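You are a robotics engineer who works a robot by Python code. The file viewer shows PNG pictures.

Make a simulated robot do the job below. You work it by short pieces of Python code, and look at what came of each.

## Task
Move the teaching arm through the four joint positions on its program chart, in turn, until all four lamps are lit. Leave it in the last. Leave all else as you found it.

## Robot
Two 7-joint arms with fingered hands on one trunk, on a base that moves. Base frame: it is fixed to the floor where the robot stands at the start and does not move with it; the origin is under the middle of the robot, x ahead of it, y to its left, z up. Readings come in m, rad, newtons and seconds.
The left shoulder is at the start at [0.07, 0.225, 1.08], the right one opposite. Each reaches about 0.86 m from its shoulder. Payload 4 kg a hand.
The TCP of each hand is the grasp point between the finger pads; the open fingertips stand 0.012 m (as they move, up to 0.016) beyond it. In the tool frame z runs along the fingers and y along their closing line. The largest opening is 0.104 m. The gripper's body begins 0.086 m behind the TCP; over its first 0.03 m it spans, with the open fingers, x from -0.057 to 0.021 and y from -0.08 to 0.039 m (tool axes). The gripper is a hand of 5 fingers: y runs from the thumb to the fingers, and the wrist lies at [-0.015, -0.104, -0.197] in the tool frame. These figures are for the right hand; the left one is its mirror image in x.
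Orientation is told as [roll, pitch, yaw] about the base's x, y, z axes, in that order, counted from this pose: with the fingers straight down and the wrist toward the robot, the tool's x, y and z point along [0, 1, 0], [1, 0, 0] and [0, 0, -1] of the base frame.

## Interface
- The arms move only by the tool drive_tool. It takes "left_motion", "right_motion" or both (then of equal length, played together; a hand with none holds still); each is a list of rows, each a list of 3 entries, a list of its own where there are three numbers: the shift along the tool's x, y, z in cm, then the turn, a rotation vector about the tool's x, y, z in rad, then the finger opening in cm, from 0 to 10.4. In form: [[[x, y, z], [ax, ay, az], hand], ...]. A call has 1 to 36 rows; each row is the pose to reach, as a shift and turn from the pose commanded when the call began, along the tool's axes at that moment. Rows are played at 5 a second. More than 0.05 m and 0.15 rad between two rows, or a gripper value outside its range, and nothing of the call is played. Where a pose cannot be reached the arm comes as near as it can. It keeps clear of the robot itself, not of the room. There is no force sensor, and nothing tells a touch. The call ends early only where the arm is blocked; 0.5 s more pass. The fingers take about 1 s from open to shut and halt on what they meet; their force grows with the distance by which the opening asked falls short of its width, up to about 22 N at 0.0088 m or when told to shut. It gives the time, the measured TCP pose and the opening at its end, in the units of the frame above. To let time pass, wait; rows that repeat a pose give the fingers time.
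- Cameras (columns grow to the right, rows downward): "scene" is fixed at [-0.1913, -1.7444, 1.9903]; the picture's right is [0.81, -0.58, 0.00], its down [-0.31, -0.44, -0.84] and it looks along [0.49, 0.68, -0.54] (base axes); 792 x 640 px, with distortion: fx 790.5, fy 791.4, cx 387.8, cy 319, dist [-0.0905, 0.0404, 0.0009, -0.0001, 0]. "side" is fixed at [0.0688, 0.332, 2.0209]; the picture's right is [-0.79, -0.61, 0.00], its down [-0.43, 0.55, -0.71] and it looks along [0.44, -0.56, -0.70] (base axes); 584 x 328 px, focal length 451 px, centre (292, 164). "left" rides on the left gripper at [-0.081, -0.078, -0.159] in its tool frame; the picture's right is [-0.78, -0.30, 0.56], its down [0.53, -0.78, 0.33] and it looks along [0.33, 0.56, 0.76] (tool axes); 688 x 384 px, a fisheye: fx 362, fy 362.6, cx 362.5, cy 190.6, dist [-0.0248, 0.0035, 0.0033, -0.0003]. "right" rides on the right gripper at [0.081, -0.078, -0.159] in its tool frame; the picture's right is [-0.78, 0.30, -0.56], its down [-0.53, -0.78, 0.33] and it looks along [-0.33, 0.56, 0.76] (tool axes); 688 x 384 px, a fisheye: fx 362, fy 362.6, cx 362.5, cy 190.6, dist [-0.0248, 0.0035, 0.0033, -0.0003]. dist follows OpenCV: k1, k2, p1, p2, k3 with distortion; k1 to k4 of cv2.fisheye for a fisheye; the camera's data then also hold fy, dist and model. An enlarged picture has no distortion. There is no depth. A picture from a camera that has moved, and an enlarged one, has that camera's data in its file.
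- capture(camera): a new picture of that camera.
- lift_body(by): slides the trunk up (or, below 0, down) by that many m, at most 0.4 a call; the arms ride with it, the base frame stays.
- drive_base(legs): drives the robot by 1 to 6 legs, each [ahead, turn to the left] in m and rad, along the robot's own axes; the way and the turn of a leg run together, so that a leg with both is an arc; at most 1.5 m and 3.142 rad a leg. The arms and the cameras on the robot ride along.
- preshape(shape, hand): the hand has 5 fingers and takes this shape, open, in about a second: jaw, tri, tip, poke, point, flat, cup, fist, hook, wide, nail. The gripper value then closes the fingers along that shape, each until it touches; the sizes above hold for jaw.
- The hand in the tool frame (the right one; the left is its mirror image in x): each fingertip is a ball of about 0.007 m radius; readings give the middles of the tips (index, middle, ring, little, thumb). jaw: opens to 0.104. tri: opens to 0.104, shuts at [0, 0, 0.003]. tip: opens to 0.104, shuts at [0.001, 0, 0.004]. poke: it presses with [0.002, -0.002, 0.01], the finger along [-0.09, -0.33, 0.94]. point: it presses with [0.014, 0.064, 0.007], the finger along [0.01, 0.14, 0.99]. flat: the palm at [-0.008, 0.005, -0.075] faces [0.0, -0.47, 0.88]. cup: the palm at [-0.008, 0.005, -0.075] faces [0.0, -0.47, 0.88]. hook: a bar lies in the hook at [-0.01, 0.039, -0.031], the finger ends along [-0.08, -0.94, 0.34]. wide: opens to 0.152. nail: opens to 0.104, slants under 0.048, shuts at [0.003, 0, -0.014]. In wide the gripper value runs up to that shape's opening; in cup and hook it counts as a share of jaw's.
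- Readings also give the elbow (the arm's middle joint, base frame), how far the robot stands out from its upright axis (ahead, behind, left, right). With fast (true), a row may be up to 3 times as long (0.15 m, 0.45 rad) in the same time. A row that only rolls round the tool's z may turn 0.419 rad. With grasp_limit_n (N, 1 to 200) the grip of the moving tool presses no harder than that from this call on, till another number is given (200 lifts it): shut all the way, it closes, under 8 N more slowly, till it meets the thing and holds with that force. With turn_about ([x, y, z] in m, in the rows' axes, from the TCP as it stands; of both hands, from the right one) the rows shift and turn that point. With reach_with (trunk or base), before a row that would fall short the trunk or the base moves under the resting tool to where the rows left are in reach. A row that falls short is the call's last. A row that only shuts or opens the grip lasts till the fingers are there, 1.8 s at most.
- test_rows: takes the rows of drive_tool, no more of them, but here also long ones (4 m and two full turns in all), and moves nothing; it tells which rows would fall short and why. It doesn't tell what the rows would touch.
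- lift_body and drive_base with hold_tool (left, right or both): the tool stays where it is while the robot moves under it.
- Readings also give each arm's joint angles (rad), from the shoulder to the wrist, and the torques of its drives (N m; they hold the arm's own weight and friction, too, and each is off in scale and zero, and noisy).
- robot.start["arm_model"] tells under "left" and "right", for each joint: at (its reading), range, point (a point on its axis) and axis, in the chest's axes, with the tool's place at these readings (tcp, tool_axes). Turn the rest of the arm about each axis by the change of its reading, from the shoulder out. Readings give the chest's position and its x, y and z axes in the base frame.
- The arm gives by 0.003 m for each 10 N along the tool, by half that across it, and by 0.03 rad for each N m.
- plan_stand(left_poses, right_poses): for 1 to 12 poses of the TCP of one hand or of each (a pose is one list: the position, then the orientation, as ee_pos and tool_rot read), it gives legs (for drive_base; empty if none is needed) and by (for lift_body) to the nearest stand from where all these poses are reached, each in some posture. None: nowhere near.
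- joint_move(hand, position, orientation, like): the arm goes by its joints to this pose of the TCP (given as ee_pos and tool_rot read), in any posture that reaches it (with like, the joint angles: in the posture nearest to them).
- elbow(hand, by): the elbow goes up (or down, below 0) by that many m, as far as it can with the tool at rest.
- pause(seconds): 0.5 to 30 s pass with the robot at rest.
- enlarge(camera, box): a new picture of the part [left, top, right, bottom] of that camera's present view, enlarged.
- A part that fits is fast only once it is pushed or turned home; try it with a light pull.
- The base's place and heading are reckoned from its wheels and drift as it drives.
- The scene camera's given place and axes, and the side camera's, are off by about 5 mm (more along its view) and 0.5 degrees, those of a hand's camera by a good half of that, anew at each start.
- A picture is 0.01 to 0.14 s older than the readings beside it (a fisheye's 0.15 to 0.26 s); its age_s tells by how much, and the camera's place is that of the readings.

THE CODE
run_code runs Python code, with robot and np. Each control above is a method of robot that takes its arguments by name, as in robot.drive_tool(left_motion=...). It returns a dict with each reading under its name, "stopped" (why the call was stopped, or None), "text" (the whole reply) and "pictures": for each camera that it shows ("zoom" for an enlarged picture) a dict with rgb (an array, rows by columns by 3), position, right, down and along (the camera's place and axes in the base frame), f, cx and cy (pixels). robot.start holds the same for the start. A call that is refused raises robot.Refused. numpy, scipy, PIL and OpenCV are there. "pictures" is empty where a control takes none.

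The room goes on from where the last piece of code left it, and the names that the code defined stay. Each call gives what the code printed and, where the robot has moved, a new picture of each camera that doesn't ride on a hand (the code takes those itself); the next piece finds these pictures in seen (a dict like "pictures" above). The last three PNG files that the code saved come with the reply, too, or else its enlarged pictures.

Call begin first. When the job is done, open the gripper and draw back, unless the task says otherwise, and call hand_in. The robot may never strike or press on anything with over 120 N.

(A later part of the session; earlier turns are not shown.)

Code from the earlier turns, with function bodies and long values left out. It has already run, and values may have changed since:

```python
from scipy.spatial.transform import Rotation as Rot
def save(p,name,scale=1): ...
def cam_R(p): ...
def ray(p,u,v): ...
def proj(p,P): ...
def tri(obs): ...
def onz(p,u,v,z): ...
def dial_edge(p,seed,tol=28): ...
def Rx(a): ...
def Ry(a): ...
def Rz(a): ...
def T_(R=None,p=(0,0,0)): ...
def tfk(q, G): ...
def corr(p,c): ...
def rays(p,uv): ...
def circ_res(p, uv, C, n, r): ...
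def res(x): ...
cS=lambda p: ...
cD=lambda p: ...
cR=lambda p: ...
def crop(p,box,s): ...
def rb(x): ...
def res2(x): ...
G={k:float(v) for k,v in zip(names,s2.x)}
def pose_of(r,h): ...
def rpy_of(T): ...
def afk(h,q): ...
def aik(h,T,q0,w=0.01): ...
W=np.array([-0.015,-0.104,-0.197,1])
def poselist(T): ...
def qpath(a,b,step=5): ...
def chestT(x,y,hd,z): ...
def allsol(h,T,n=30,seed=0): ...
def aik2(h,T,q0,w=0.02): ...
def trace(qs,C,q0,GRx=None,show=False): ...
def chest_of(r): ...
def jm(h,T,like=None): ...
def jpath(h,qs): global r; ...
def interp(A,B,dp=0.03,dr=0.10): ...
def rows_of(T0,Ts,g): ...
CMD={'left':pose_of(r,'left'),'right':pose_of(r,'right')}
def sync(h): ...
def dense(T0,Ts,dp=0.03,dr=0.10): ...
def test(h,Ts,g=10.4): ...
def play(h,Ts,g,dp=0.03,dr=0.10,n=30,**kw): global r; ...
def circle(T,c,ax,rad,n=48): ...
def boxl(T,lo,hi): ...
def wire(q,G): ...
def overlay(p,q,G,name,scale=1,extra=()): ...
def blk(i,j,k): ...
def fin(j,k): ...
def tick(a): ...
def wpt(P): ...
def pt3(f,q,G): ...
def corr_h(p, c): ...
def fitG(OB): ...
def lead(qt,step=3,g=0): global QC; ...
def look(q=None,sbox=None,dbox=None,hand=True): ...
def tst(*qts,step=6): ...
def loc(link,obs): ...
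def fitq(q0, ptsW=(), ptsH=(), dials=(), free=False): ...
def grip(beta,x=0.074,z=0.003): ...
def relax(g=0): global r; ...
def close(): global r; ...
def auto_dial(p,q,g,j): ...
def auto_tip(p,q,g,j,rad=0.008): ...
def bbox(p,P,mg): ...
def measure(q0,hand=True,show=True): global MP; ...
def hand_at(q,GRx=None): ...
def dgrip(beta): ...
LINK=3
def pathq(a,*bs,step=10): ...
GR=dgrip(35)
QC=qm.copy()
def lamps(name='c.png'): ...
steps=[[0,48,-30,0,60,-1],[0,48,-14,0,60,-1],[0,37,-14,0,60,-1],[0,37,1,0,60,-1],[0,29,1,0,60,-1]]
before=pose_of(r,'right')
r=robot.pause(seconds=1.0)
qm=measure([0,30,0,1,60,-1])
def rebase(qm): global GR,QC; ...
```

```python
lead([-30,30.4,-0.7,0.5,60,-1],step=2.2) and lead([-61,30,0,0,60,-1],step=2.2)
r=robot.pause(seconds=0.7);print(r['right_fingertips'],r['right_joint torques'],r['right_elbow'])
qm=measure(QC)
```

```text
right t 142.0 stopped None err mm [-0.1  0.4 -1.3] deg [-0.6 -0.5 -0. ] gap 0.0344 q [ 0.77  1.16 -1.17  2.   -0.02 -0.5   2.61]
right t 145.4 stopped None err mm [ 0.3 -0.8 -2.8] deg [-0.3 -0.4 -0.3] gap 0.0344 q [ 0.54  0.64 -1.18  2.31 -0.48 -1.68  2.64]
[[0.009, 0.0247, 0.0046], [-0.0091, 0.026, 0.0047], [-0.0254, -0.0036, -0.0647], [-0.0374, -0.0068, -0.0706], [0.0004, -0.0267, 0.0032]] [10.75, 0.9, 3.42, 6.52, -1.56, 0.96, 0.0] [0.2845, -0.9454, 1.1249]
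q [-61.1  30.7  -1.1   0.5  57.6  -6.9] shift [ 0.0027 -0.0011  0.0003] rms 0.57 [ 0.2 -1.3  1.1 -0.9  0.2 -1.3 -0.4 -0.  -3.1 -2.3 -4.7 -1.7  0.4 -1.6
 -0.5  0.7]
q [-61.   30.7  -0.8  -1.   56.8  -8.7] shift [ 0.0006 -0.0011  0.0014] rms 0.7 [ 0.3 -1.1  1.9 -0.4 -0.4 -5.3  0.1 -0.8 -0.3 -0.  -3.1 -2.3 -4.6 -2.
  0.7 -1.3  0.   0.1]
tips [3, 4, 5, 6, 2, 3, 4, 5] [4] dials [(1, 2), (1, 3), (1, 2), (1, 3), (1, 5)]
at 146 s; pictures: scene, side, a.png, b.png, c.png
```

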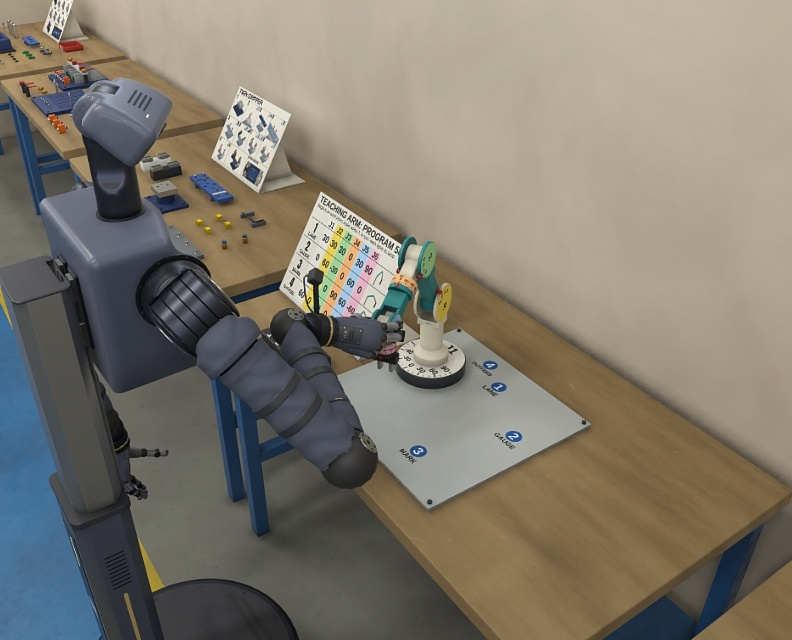

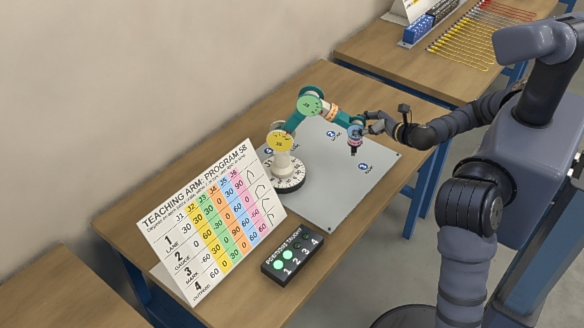

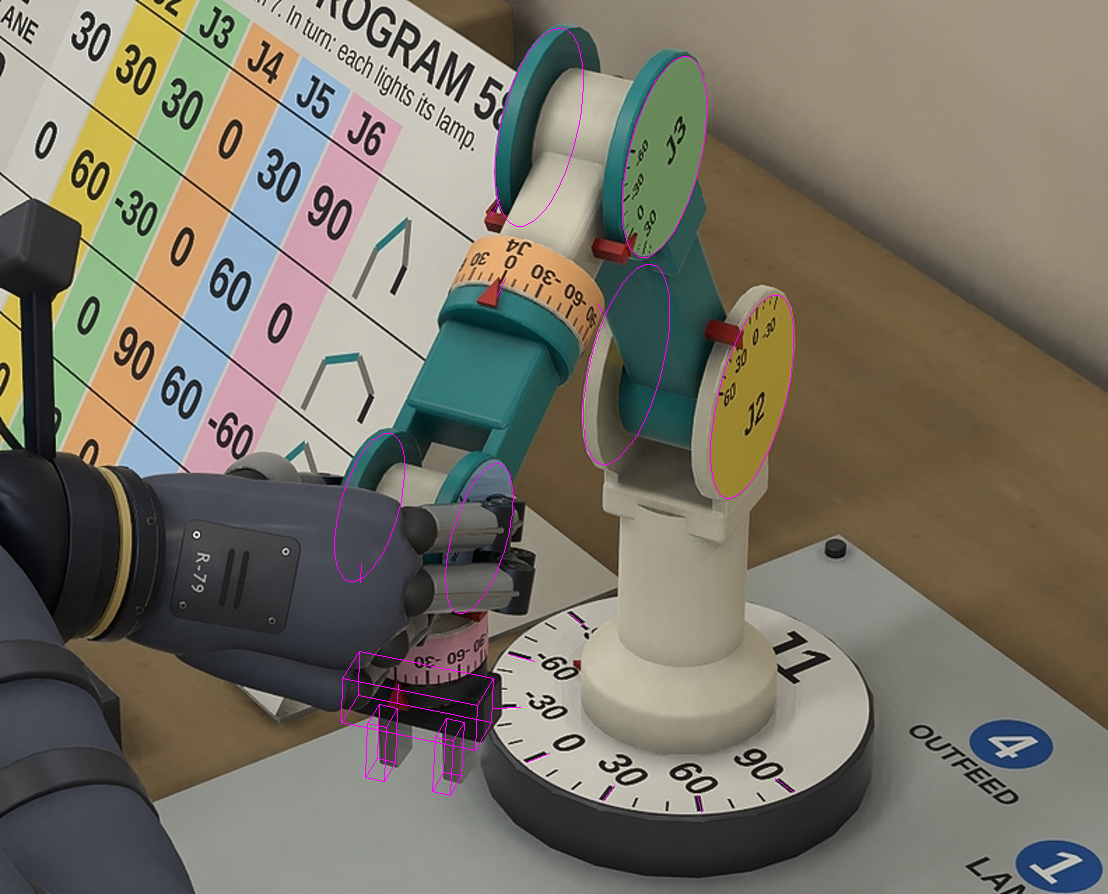

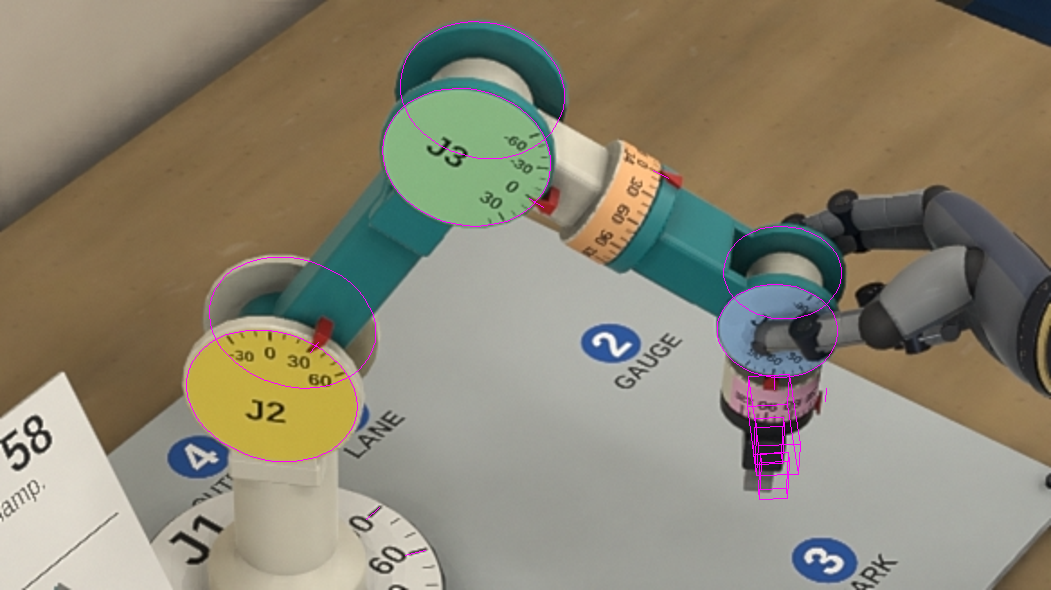

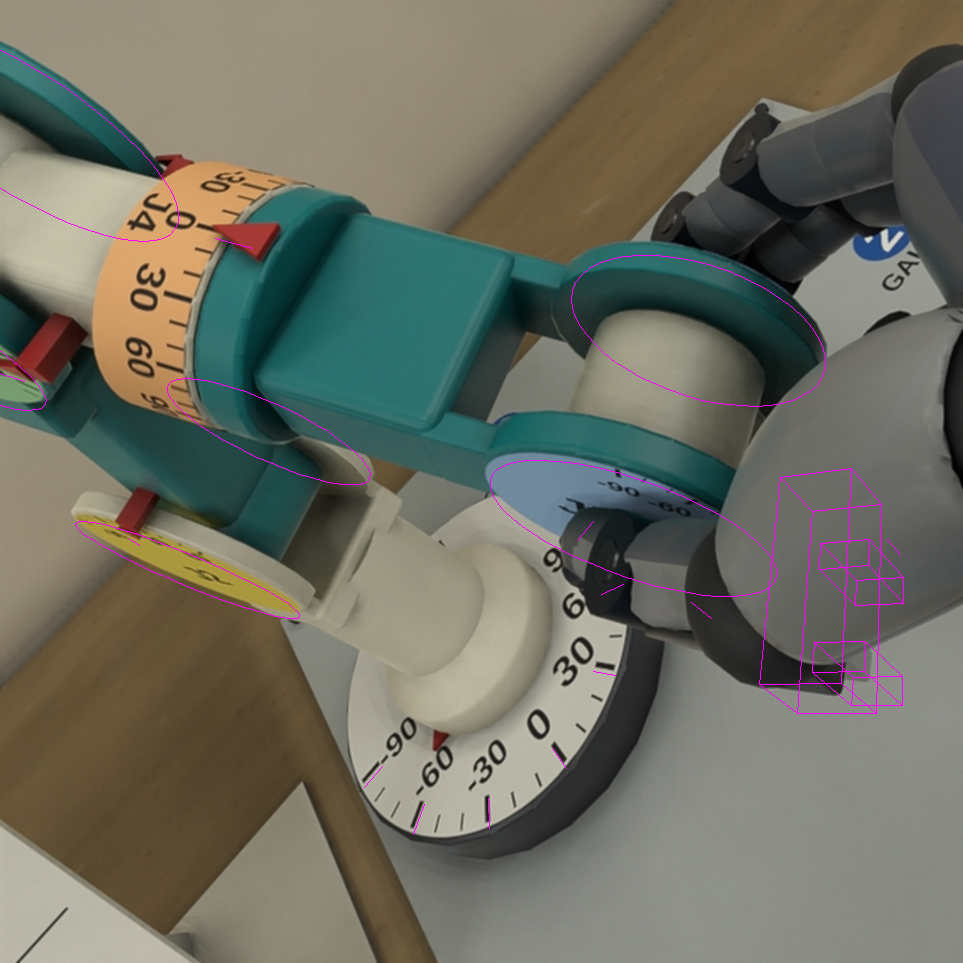

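```python
relax();play('right',[CMD['right']],8.0);r=robot.pause(seconds=0.5)
back=CMD['right']@T_(None,(0,0,-0.055))
QC=np.array([-60.8,30.7,-1,0.5,60,-1.]);LINK=5
for beta in (0,-10,-20):
    GR=grip(beta,0.075,0.003);Tg=hand_at(QC);way=[back,Tg@T_(None,(0,0,-0.05))]
    q3=np.r_[QC[:3],92,60,-62]
    print(beta,test('right',way+[Tg]+[hand_at(q) for q in pathq(QC,q3,QC,[0,30,0,0,60,60],step=10)]).split('\n')[0][:300])
    print([ (hand_at(q)@W)[:3].round(2) for q in qpath(QC,q3,25)])
```

```text
right t 147.3 stopped None err mm [ 0.2 -0.8 -0.6] deg [-0.4 -0.1  0. ] gap 0.0344 q [ 0.51  0.62 -1.16  2.31 -0.49 -1.69  2.62]
right t 149.0 stopped None err mm [ 0.4 -2.   0.9] deg [-0.1 -0.2  0. ] gap 0.0823 q [ 0.51  0.62 -1.16  2.31 -0.49 -1.68  2.62]
0 right hand would fall short: row 2, 3, 4, 5, 6, 20, 21, 22, 23, 24, 25, 26, 27, 28 (row 2: joint 7 at its end (1 is at the shoulder); short by 0.008 m and 0.035 rad; another posture of the arm reaches the last pose; with reach_with the robot looks for a place from which the rows are in reach)
[array([ 0.35, -0.71,  1.02]), array([ 0.36, -0.75,  1.03]), array([ 0.35, -0.77,  1.08]), array([ 0.34, -0.75,  1.13])]
-10 every row is in reach
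[array([ 0.35, -0.7 ,  1.05]), array([ 0.35, -0.73,  1.06]), array([ 0.35, -0.74,  1.09]), array([ 0.34, -0.72,  1.14])]
-20 every row is in reach
[array([ 0.35, -0.69,  1.08]), array([ 0.35, -0.71,  1.08]), array([ 0.35, -0.71,  1.11]), array([ 0.35, -0.69,  1.14])]
at 149 s; pictures: scene, side
```

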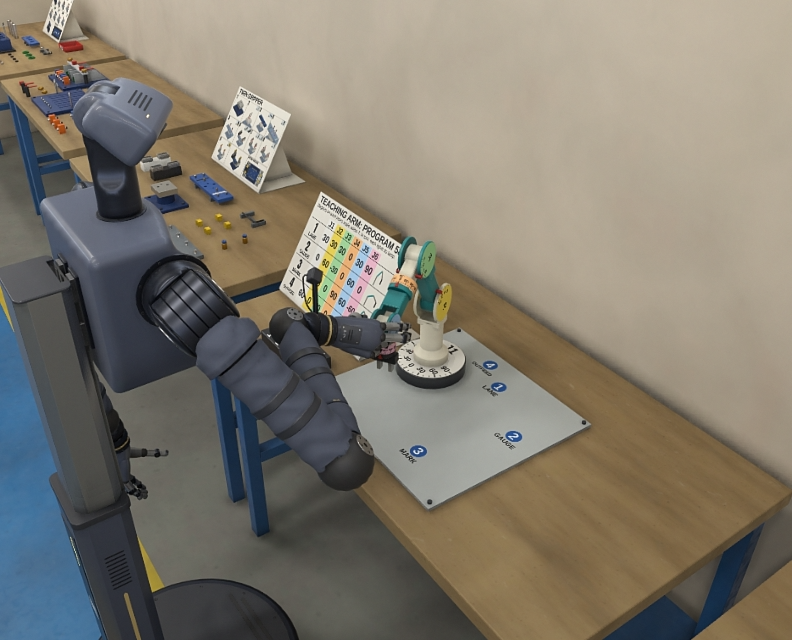

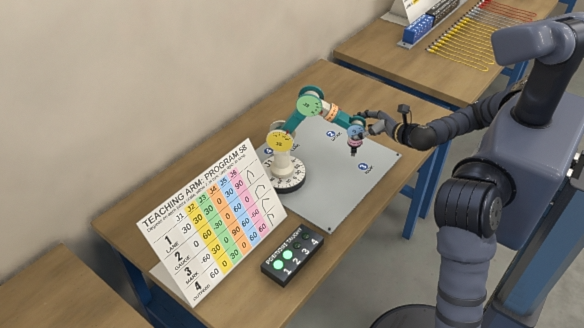

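```python
GR=grip(-20,0.075,0.003);Tg=hand_at(QC)
play('right',[back,Tg@T_(None,(0,0,-0.05))],8.0,dp=0.015,dr=0.08);r=robot.pause(seconds=0.7);print(r['right_elbow'])
qm=measure(QC)
```

```text
right t 151.8 stopped None err mm [ 1.1 -1.   0. ] deg [-0.3  0.  -0. ] gap 0.0824 q [ 0.19  0.72 -1.13  2.27 -0.81 -1.46  2.79]
[0.1936, -0.9691, 1.1072]
q [-61.4  30.7  -1.3   0.5  60.   -4.9] shift [ 0.0015 -0.0016 -0.0009] rms 0.49 [ 0.1 -1.5  0.9 -1.4 -0.6 -0.6 -0.5 -1.  -0.8  0.2 -3.1 -2.  -3.9 -1.2
 -0.5 -1.7 -0.6  0.5 -0.1 -0.8]
q [-61.4  30.7  -1.3   0.5  60.   -4.9] shift [ 0.0015 -0.0016 -0.0009] rms 0.49 [ 0.1 -1.5  0.9 -1.4 -0.6 -0.6 -0.5 -1.  -0.8  0.2 -3.1 -2.  -3.9 -1.2
 -0.5 -1.7 -0.6  0.6 -0.1 -0.8]
tips [3, 4, 5, 6, 2, 3, 4, 5] [4, 6] dials [(1, 2), (1, 3), (1, 5), (1, 2), (1, 3), (1, 5), (0, 5)]
at 153 s; pictures: scene, side, a.png, b.png, c.png
```

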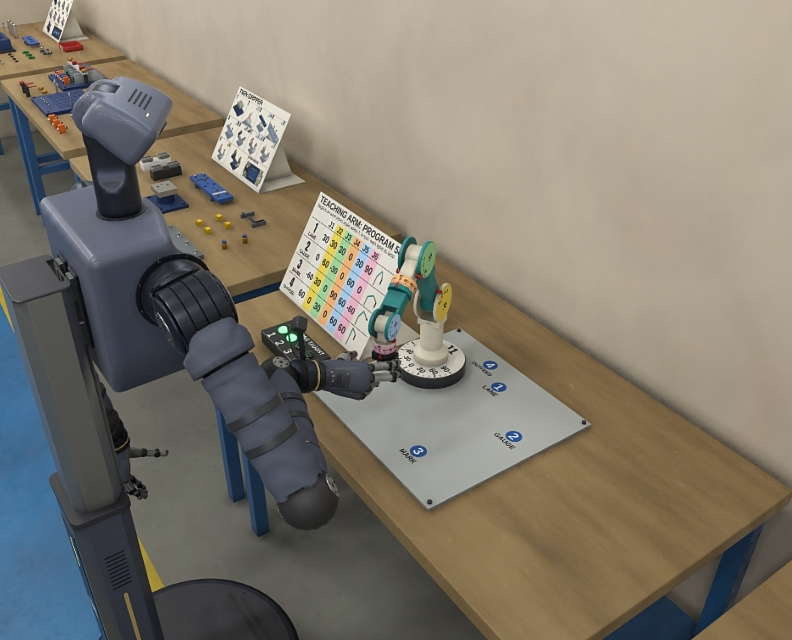

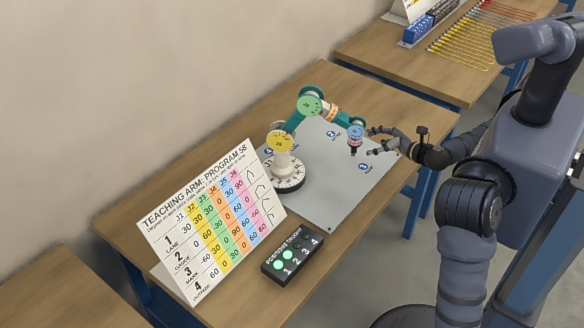

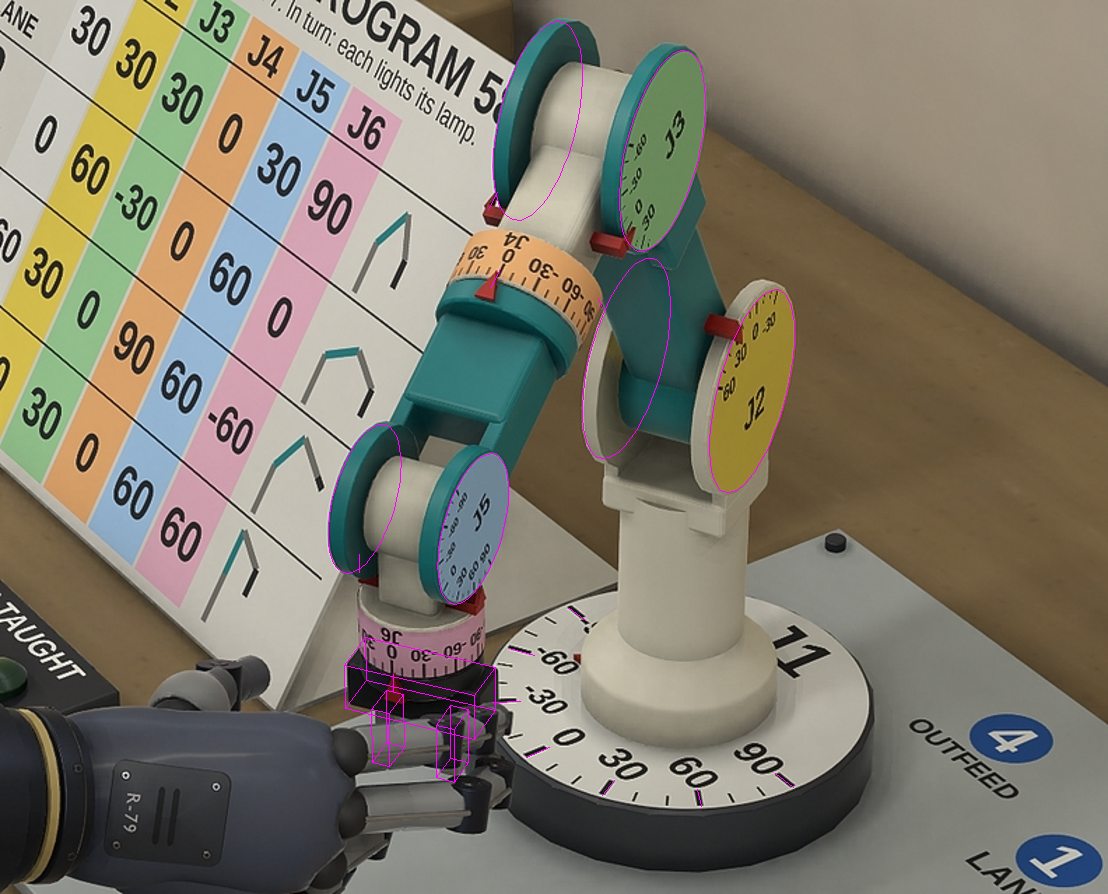

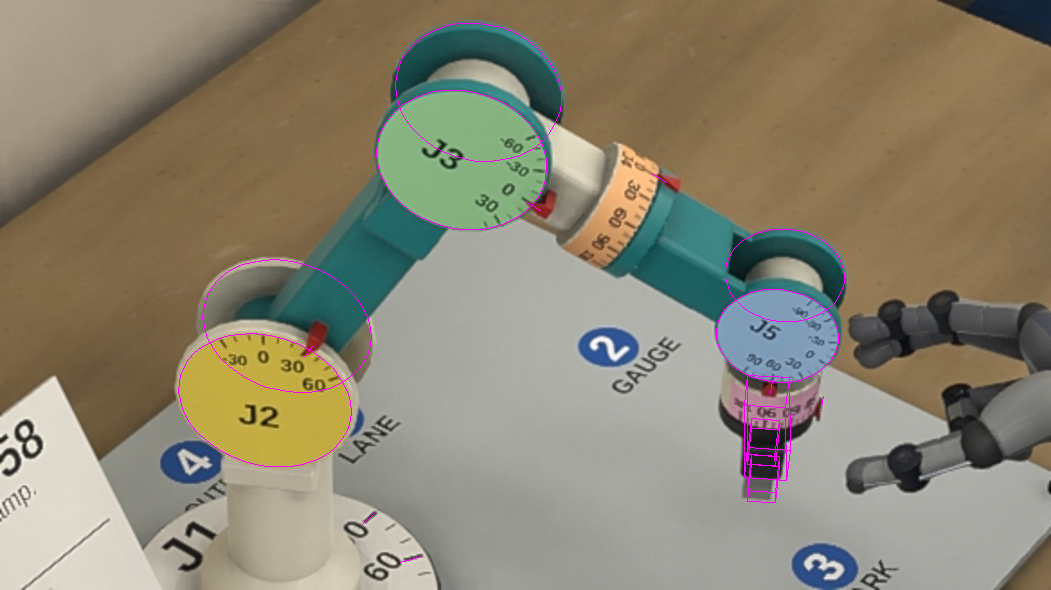

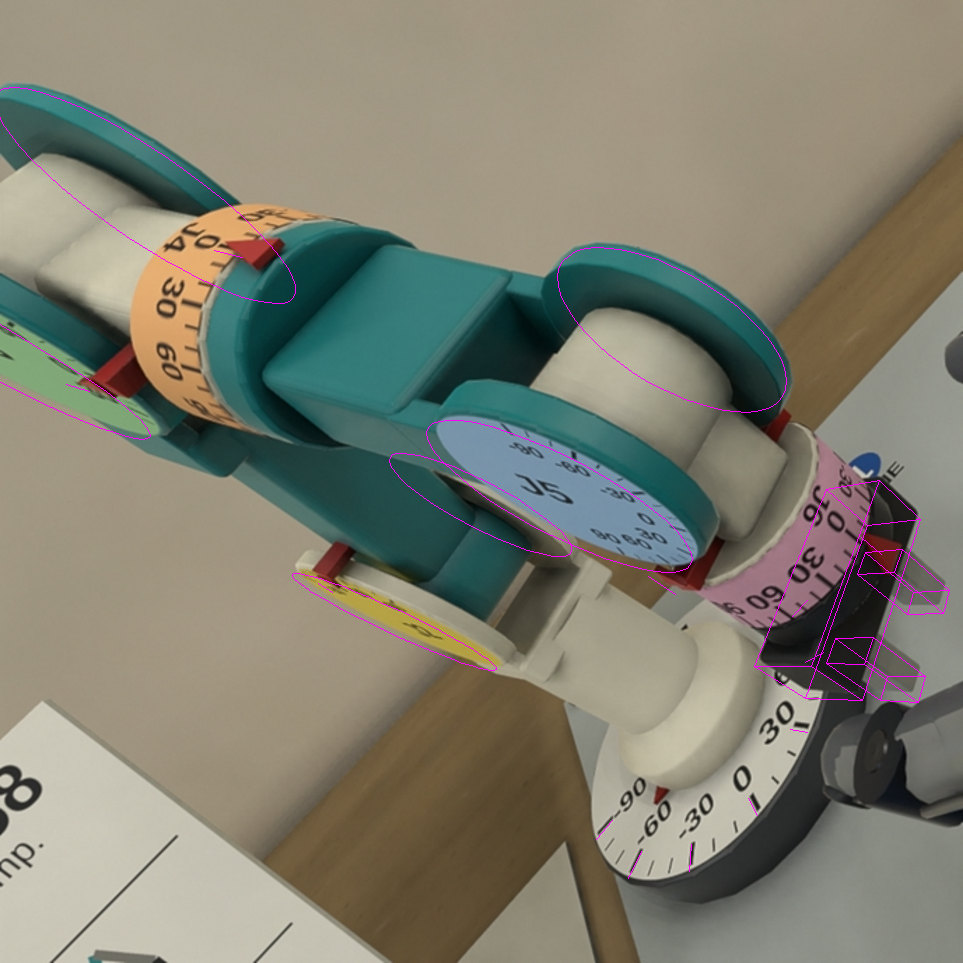

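```python
G['bx']+=0.0015;G['by']-=0.0015;G['z2']-=0.0007
QC=qm.copy();QC[5]=-2.5;Tg=hand_at(QC)
play('right',[Tg],7.6,dp=0.012);close()
qt=np.r_[QC[:3],45,60,-32]
if tst(qt,np.r_[QC[:3],93,60,-65],step=4): lead(qt,step=2)
r=robot.pause(seconds=0.7);print(r['right_fingertips'],r['right_elbow'])
qm=measure(QC-[0,0,0,3,0,-5])
```

```text
right t 154.1 stopped None err mm [ 1.3 -2.9 -0.3] deg [-0.2  0.2 -0.2] gap 0.0782 q [ 0.28  0.63 -1.12  2.12 -0.76 -1.4   2.78]
right t 155.6 stopped None err mm [ 1.2 -3.  -0.3] deg [-0.2  0.2 -0.1] gap 0.0609 q [ 0.28  0.63 -1.12  2.12 -0.76 -1.4   2.78]
right t 156.9 stopped None err mm [ 1.2 -2.8 -0. ] deg [-0.2  0.2 -0.1] gap 0.0457 q [ 0.28  0.63 -1.12  2.12 -0.76 -1.4   2.78]
tips [[0.0091, 0.0316, 0.0049], [-0.0087, 0.0313, 0.004], [-0.0246, -0.0059, -0.0639], [-0.0355, -0.006, -0.0704], [-0.0004, -0.0322, 0.0031]] 0.045
every row is in reach
right t 162.6 stopped None err mm [ 2.  -0.8  0.2] deg [-0.3 -0.2  0. ] gap 0.0439 q [ 0.38  0.79 -1.24  2.11 -0.95 -1.37  2.38]
[[0.0094, 0.0309, 0.0043], [-0.0093, 0.0308, 0.004], [-0.0254, -0.0043, -0.0656], [-0.0368, -0.0042, -0.07], [-0.0004, -0.0322, 0.0031]] [0.2344, -0.9893, 1.1351]
q [-60.8  30.8  -1.6  44.6  60.5 -25.3] shift [-0.0024  0.0018  0.0022] rms 0.48 [ 0.2 -1.2  1.  -0.9 -0.9 -1.3 -0.4  0.1 -2.5 -1.8 -3.7 -2.1  0.1  0.1
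 -0.1 -0.1]
q [-60.8  30.8  -1.6  44.7  60.4 -25.3] shift [-0.0024  0.0018  0.0022] rms 0.48 [ 0.2 -1.2  1.  -0.9 -0.9 -1.3 -0.4  0.1 -2.5 -1.8 -3.7 -2.1  0.1  0.1
 -0.1 -0. ]
tips [3, 4, 5, 2, 3, 4] [4, 6] dials [(1, 2), (1, 3), (1, 5), (1, 2), (1, 3)]
at 163 s; pictures: scene, side, a.png, b.png, c.png
```

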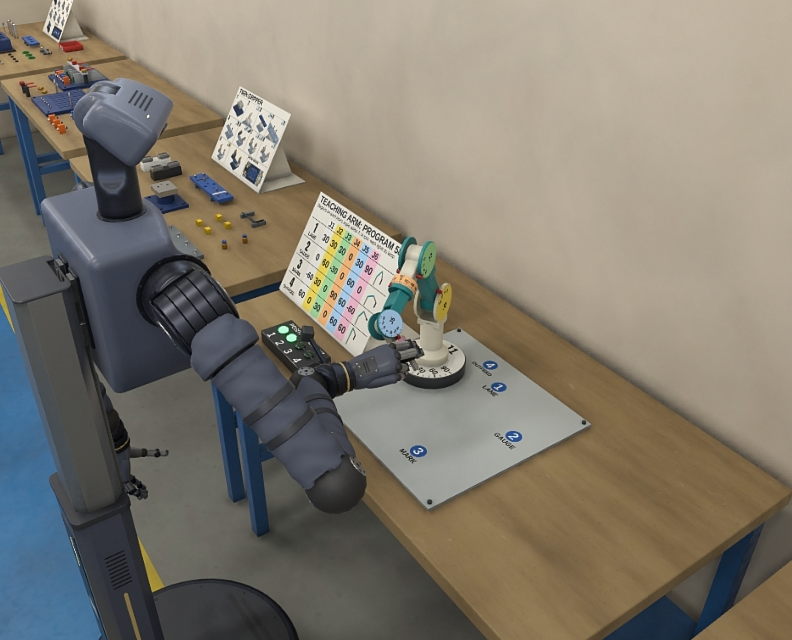

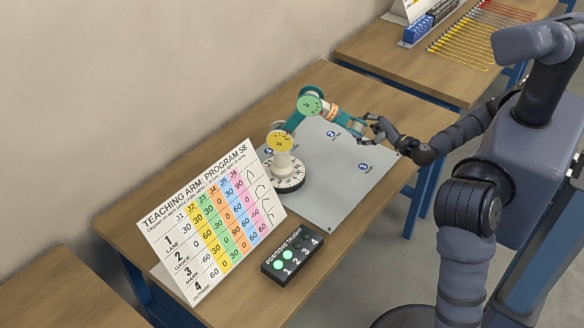

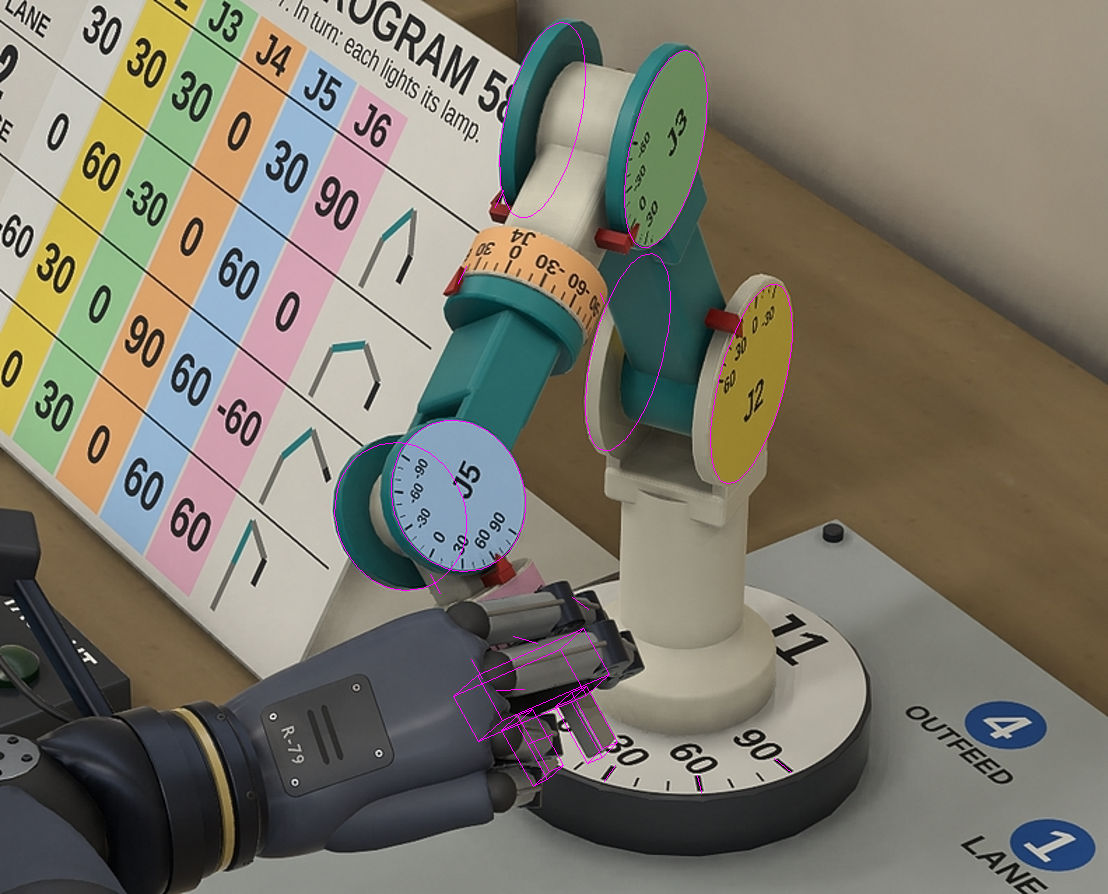

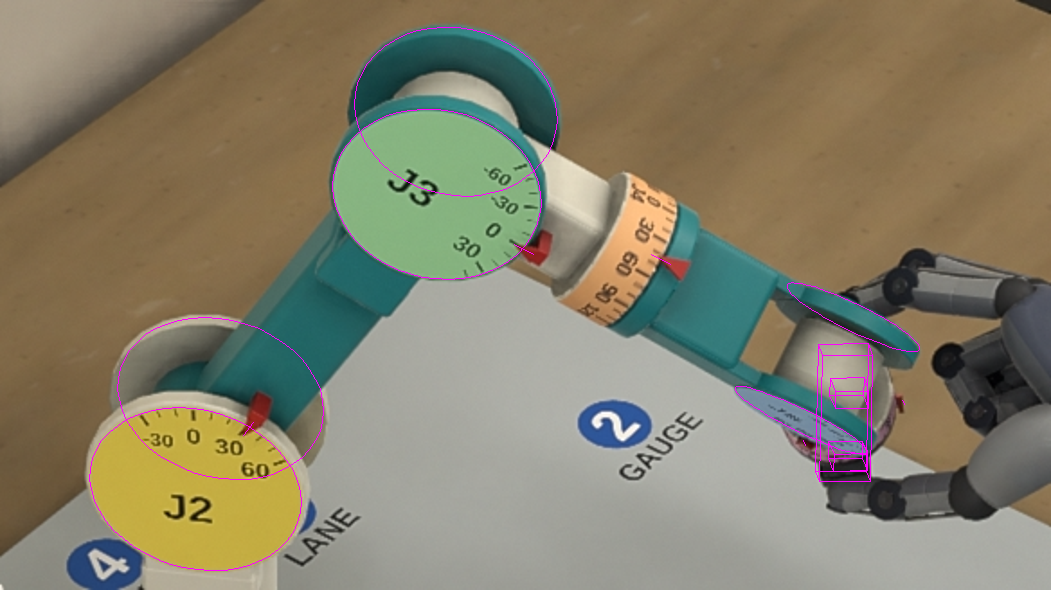

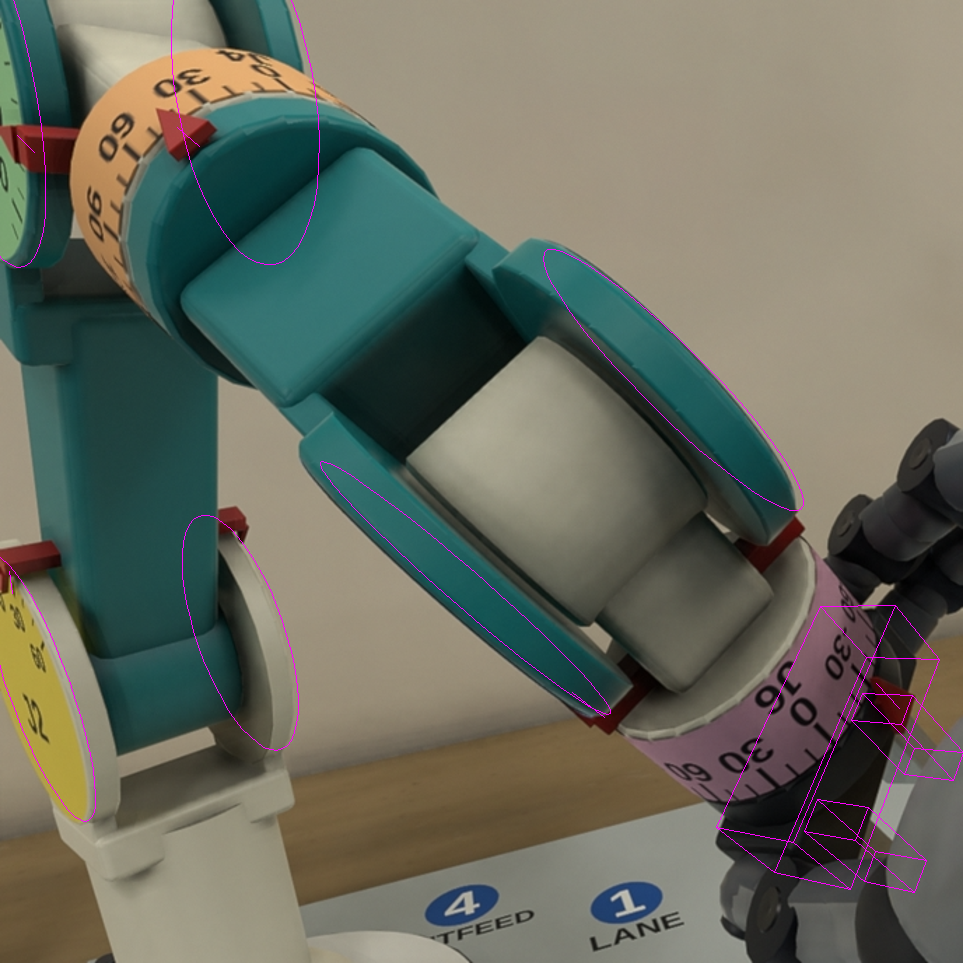

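```python
qt=np.r_[QC[:3],90.5,60,-66]
if tst(qt,step=4): lead(qt,step=2)
r=robot.pause(seconds=1.5);print(r['right_fingertips'],r['right_elbow'])
qm=measure(QC-[0,0,0,0,0,-6]);lamps('b.png')
```

```text
every row is in reach
right t 168.2 stopped None err mm [ 3.2  1.2 -0.2] deg [ 0.2 -0.   0.1] gap 0.0433 q [ 0.56  0.8  -1.29  2.28 -0.74 -1.62  1.53]
[[0.0094, 0.0309, 0.0043], [-0.0079, 0.0307, 0.0037], [-0.0254, -0.0043, -0.0656], [-0.0368, -0.0042, -0.07], [-0.001, -0.0332, 0.0036]] [0.272, -0.9901, 1.1557]
q [-61.1  30.7  -1.8  89.3  58.8 -67.9] shift [-0.0016  0.0024 -0.0006] rms 0.41 [ 0.  -1.3 -0.4  0.1 -2.7 -2.  -2.4 -2.2  0.7  0.2 -0.1 -0.1  1.3 -0.1
  0.1 -0.4 -0.6 -0. ]
q [-61.1  30.7  -1.8  89.3  59.1 -68. ] shift [-0.0017  0.0025 -0.0006] rms 0.41 [ 0.  -1.3 -0.4  0.1 -2.7 -2.  -2.4 -2.2  0.6  0.1  1.3 -0.1  0.1 -0.4
 -0.6 -0.1]
tips [3, 2, 3, 4, 5] [4, 5, 6] dials [(1, 2), (1, 3), (1, 5), (1, 2), (1, 3), (1, 5), (0, 5)]
at 170 s; pictures: scene, side, a.png, c.png, b.png
```

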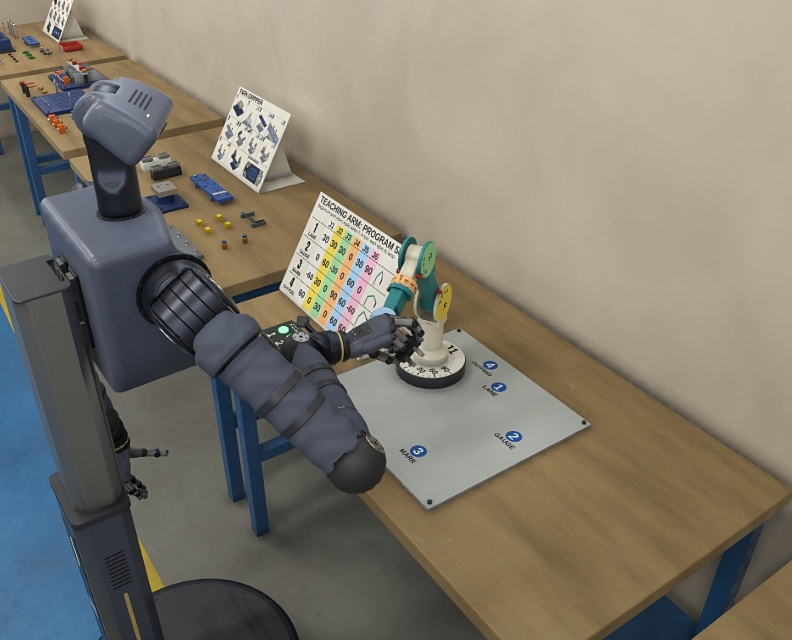

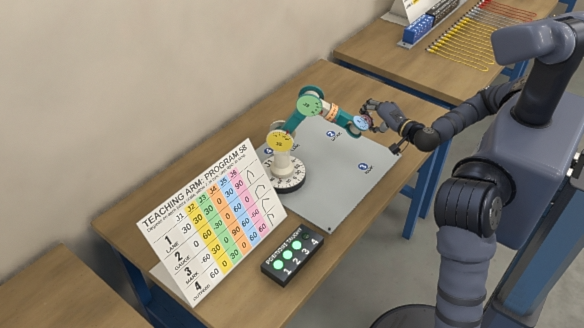

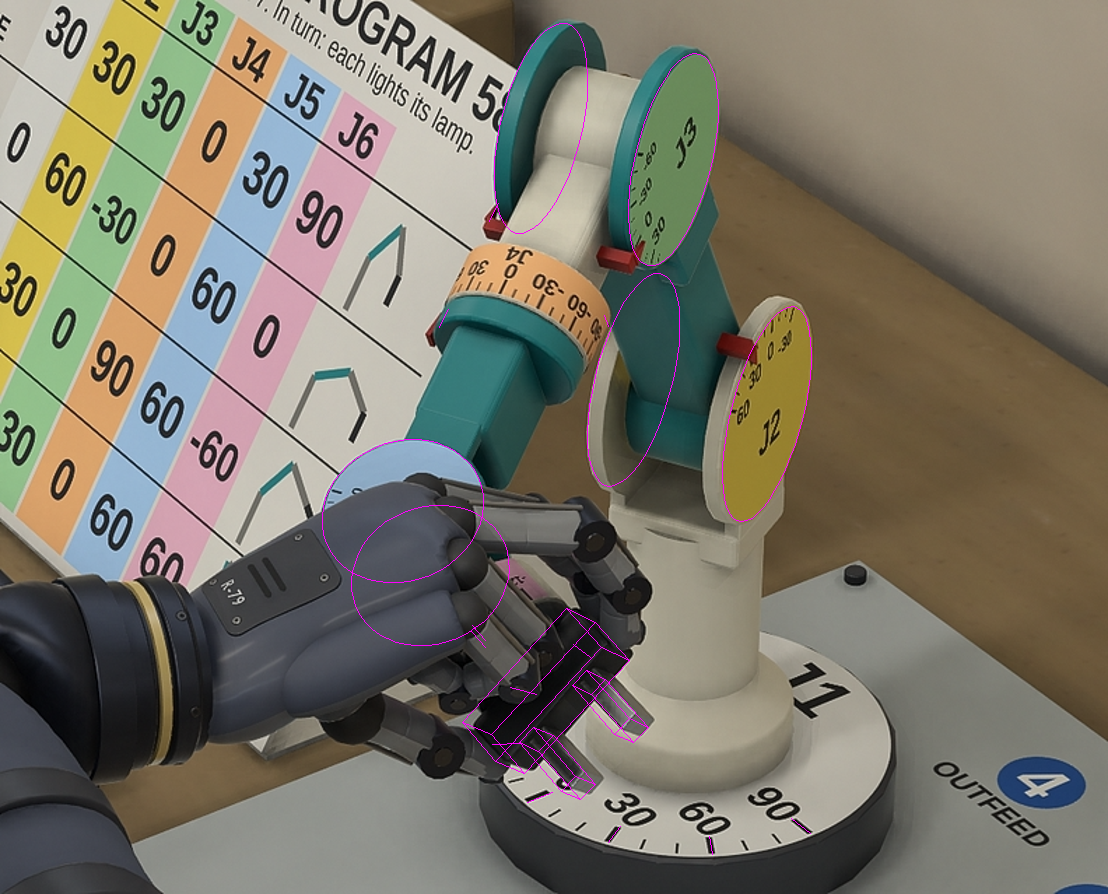

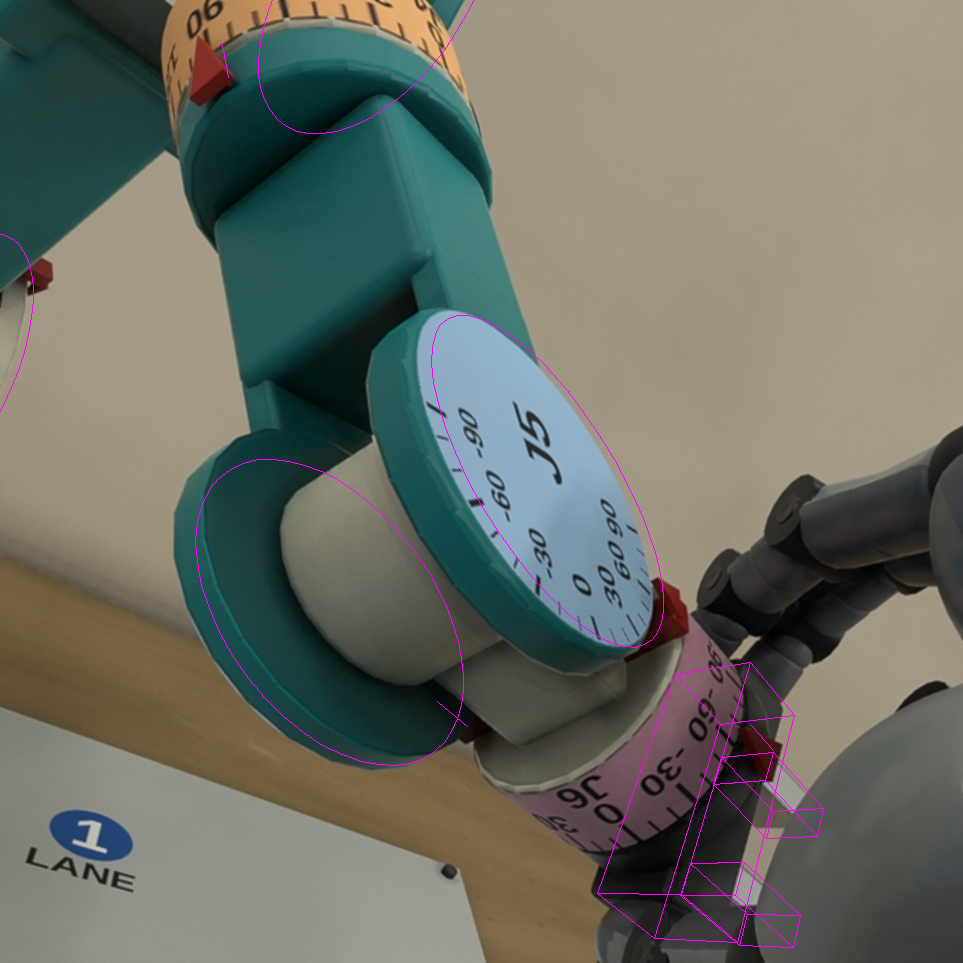

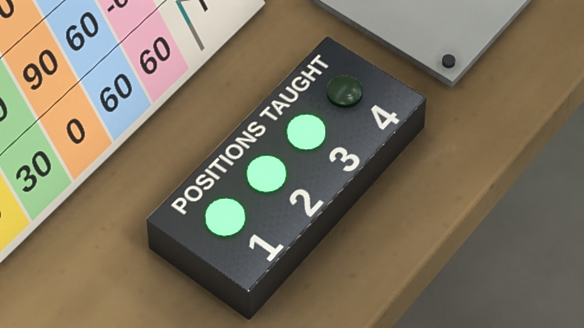

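```python
qa_=np.r_[QC[:3],0,60,-5];qb_=np.r_[0,QC[1:3],0,60,62]
if tst(qa_,qb_,step=5):
    lead(qa_,step=2.5)
    r=robot.pause(seconds=0.7);print(r['right_fingertips'],r['right_elbow'])
    qm=measure(QC-[0,0,0,0,0,3])
```

```text
every row is in reach
right t 176.1 stopped None err mm [-0.3 -2.1  1.6] deg [-0.1 -0.2 -0.5] gap 0.0433 q [ 0.3   0.73 -1.16  2.1  -0.86 -1.3   2.67]
right t 177.7 stopped None err mm [ 0.3 -1.3  1.9] deg [-0.2 -0.3 -0.5] gap 0.0433 q [ 0.27  0.66 -1.11  2.14 -0.73 -1.34  2.77]
[[0.0081, 0.0299, 0.0035], [-0.009, 0.0303, 0.0038], [-0.0254, -0.0043, -0.0656], [-0.0368, -0.0042, -0.07], [-0.0009, -0.0324, 0.0034]] [0.2213, -0.957, 1.1007]
q [-62.1  30.8  -0.8   2.   58.3  -8.3] shift [-0.      0.0018  0.0007] rms 0.52 [-0.2 -1.3  0.9 -1.1 -0.6 -0.5 -0.3 -2.2 -0.8  0.2 -3.  -2.4 -4.2 -2.2
 -0.6 -1.6 -0.1  1.   0.2 -0.5]
q [-62.1  30.8  -0.8   1.9  58.3  -8.3] shift [-0.      0.0017  0.0007] rms 0.52 [-0.2 -1.3  0.9 -1.1 -0.3 -0.5 -0.3 -2.2 -0.8  0.2 -3.  -2.4 -4.2 -2.2
 -0.5 -1.6 -0.1  1.1  0.3 -0.5]
tips [3, 4, 5, 6, 2, 3, 4, 5] [4, 6] dials [(1, 2), (1, 3), (1, 5), (1, 2), (1, 3), (1, 5), (0, 5)]
at 178 s; pictures: scene, side, a.png, b.png, c.png
```

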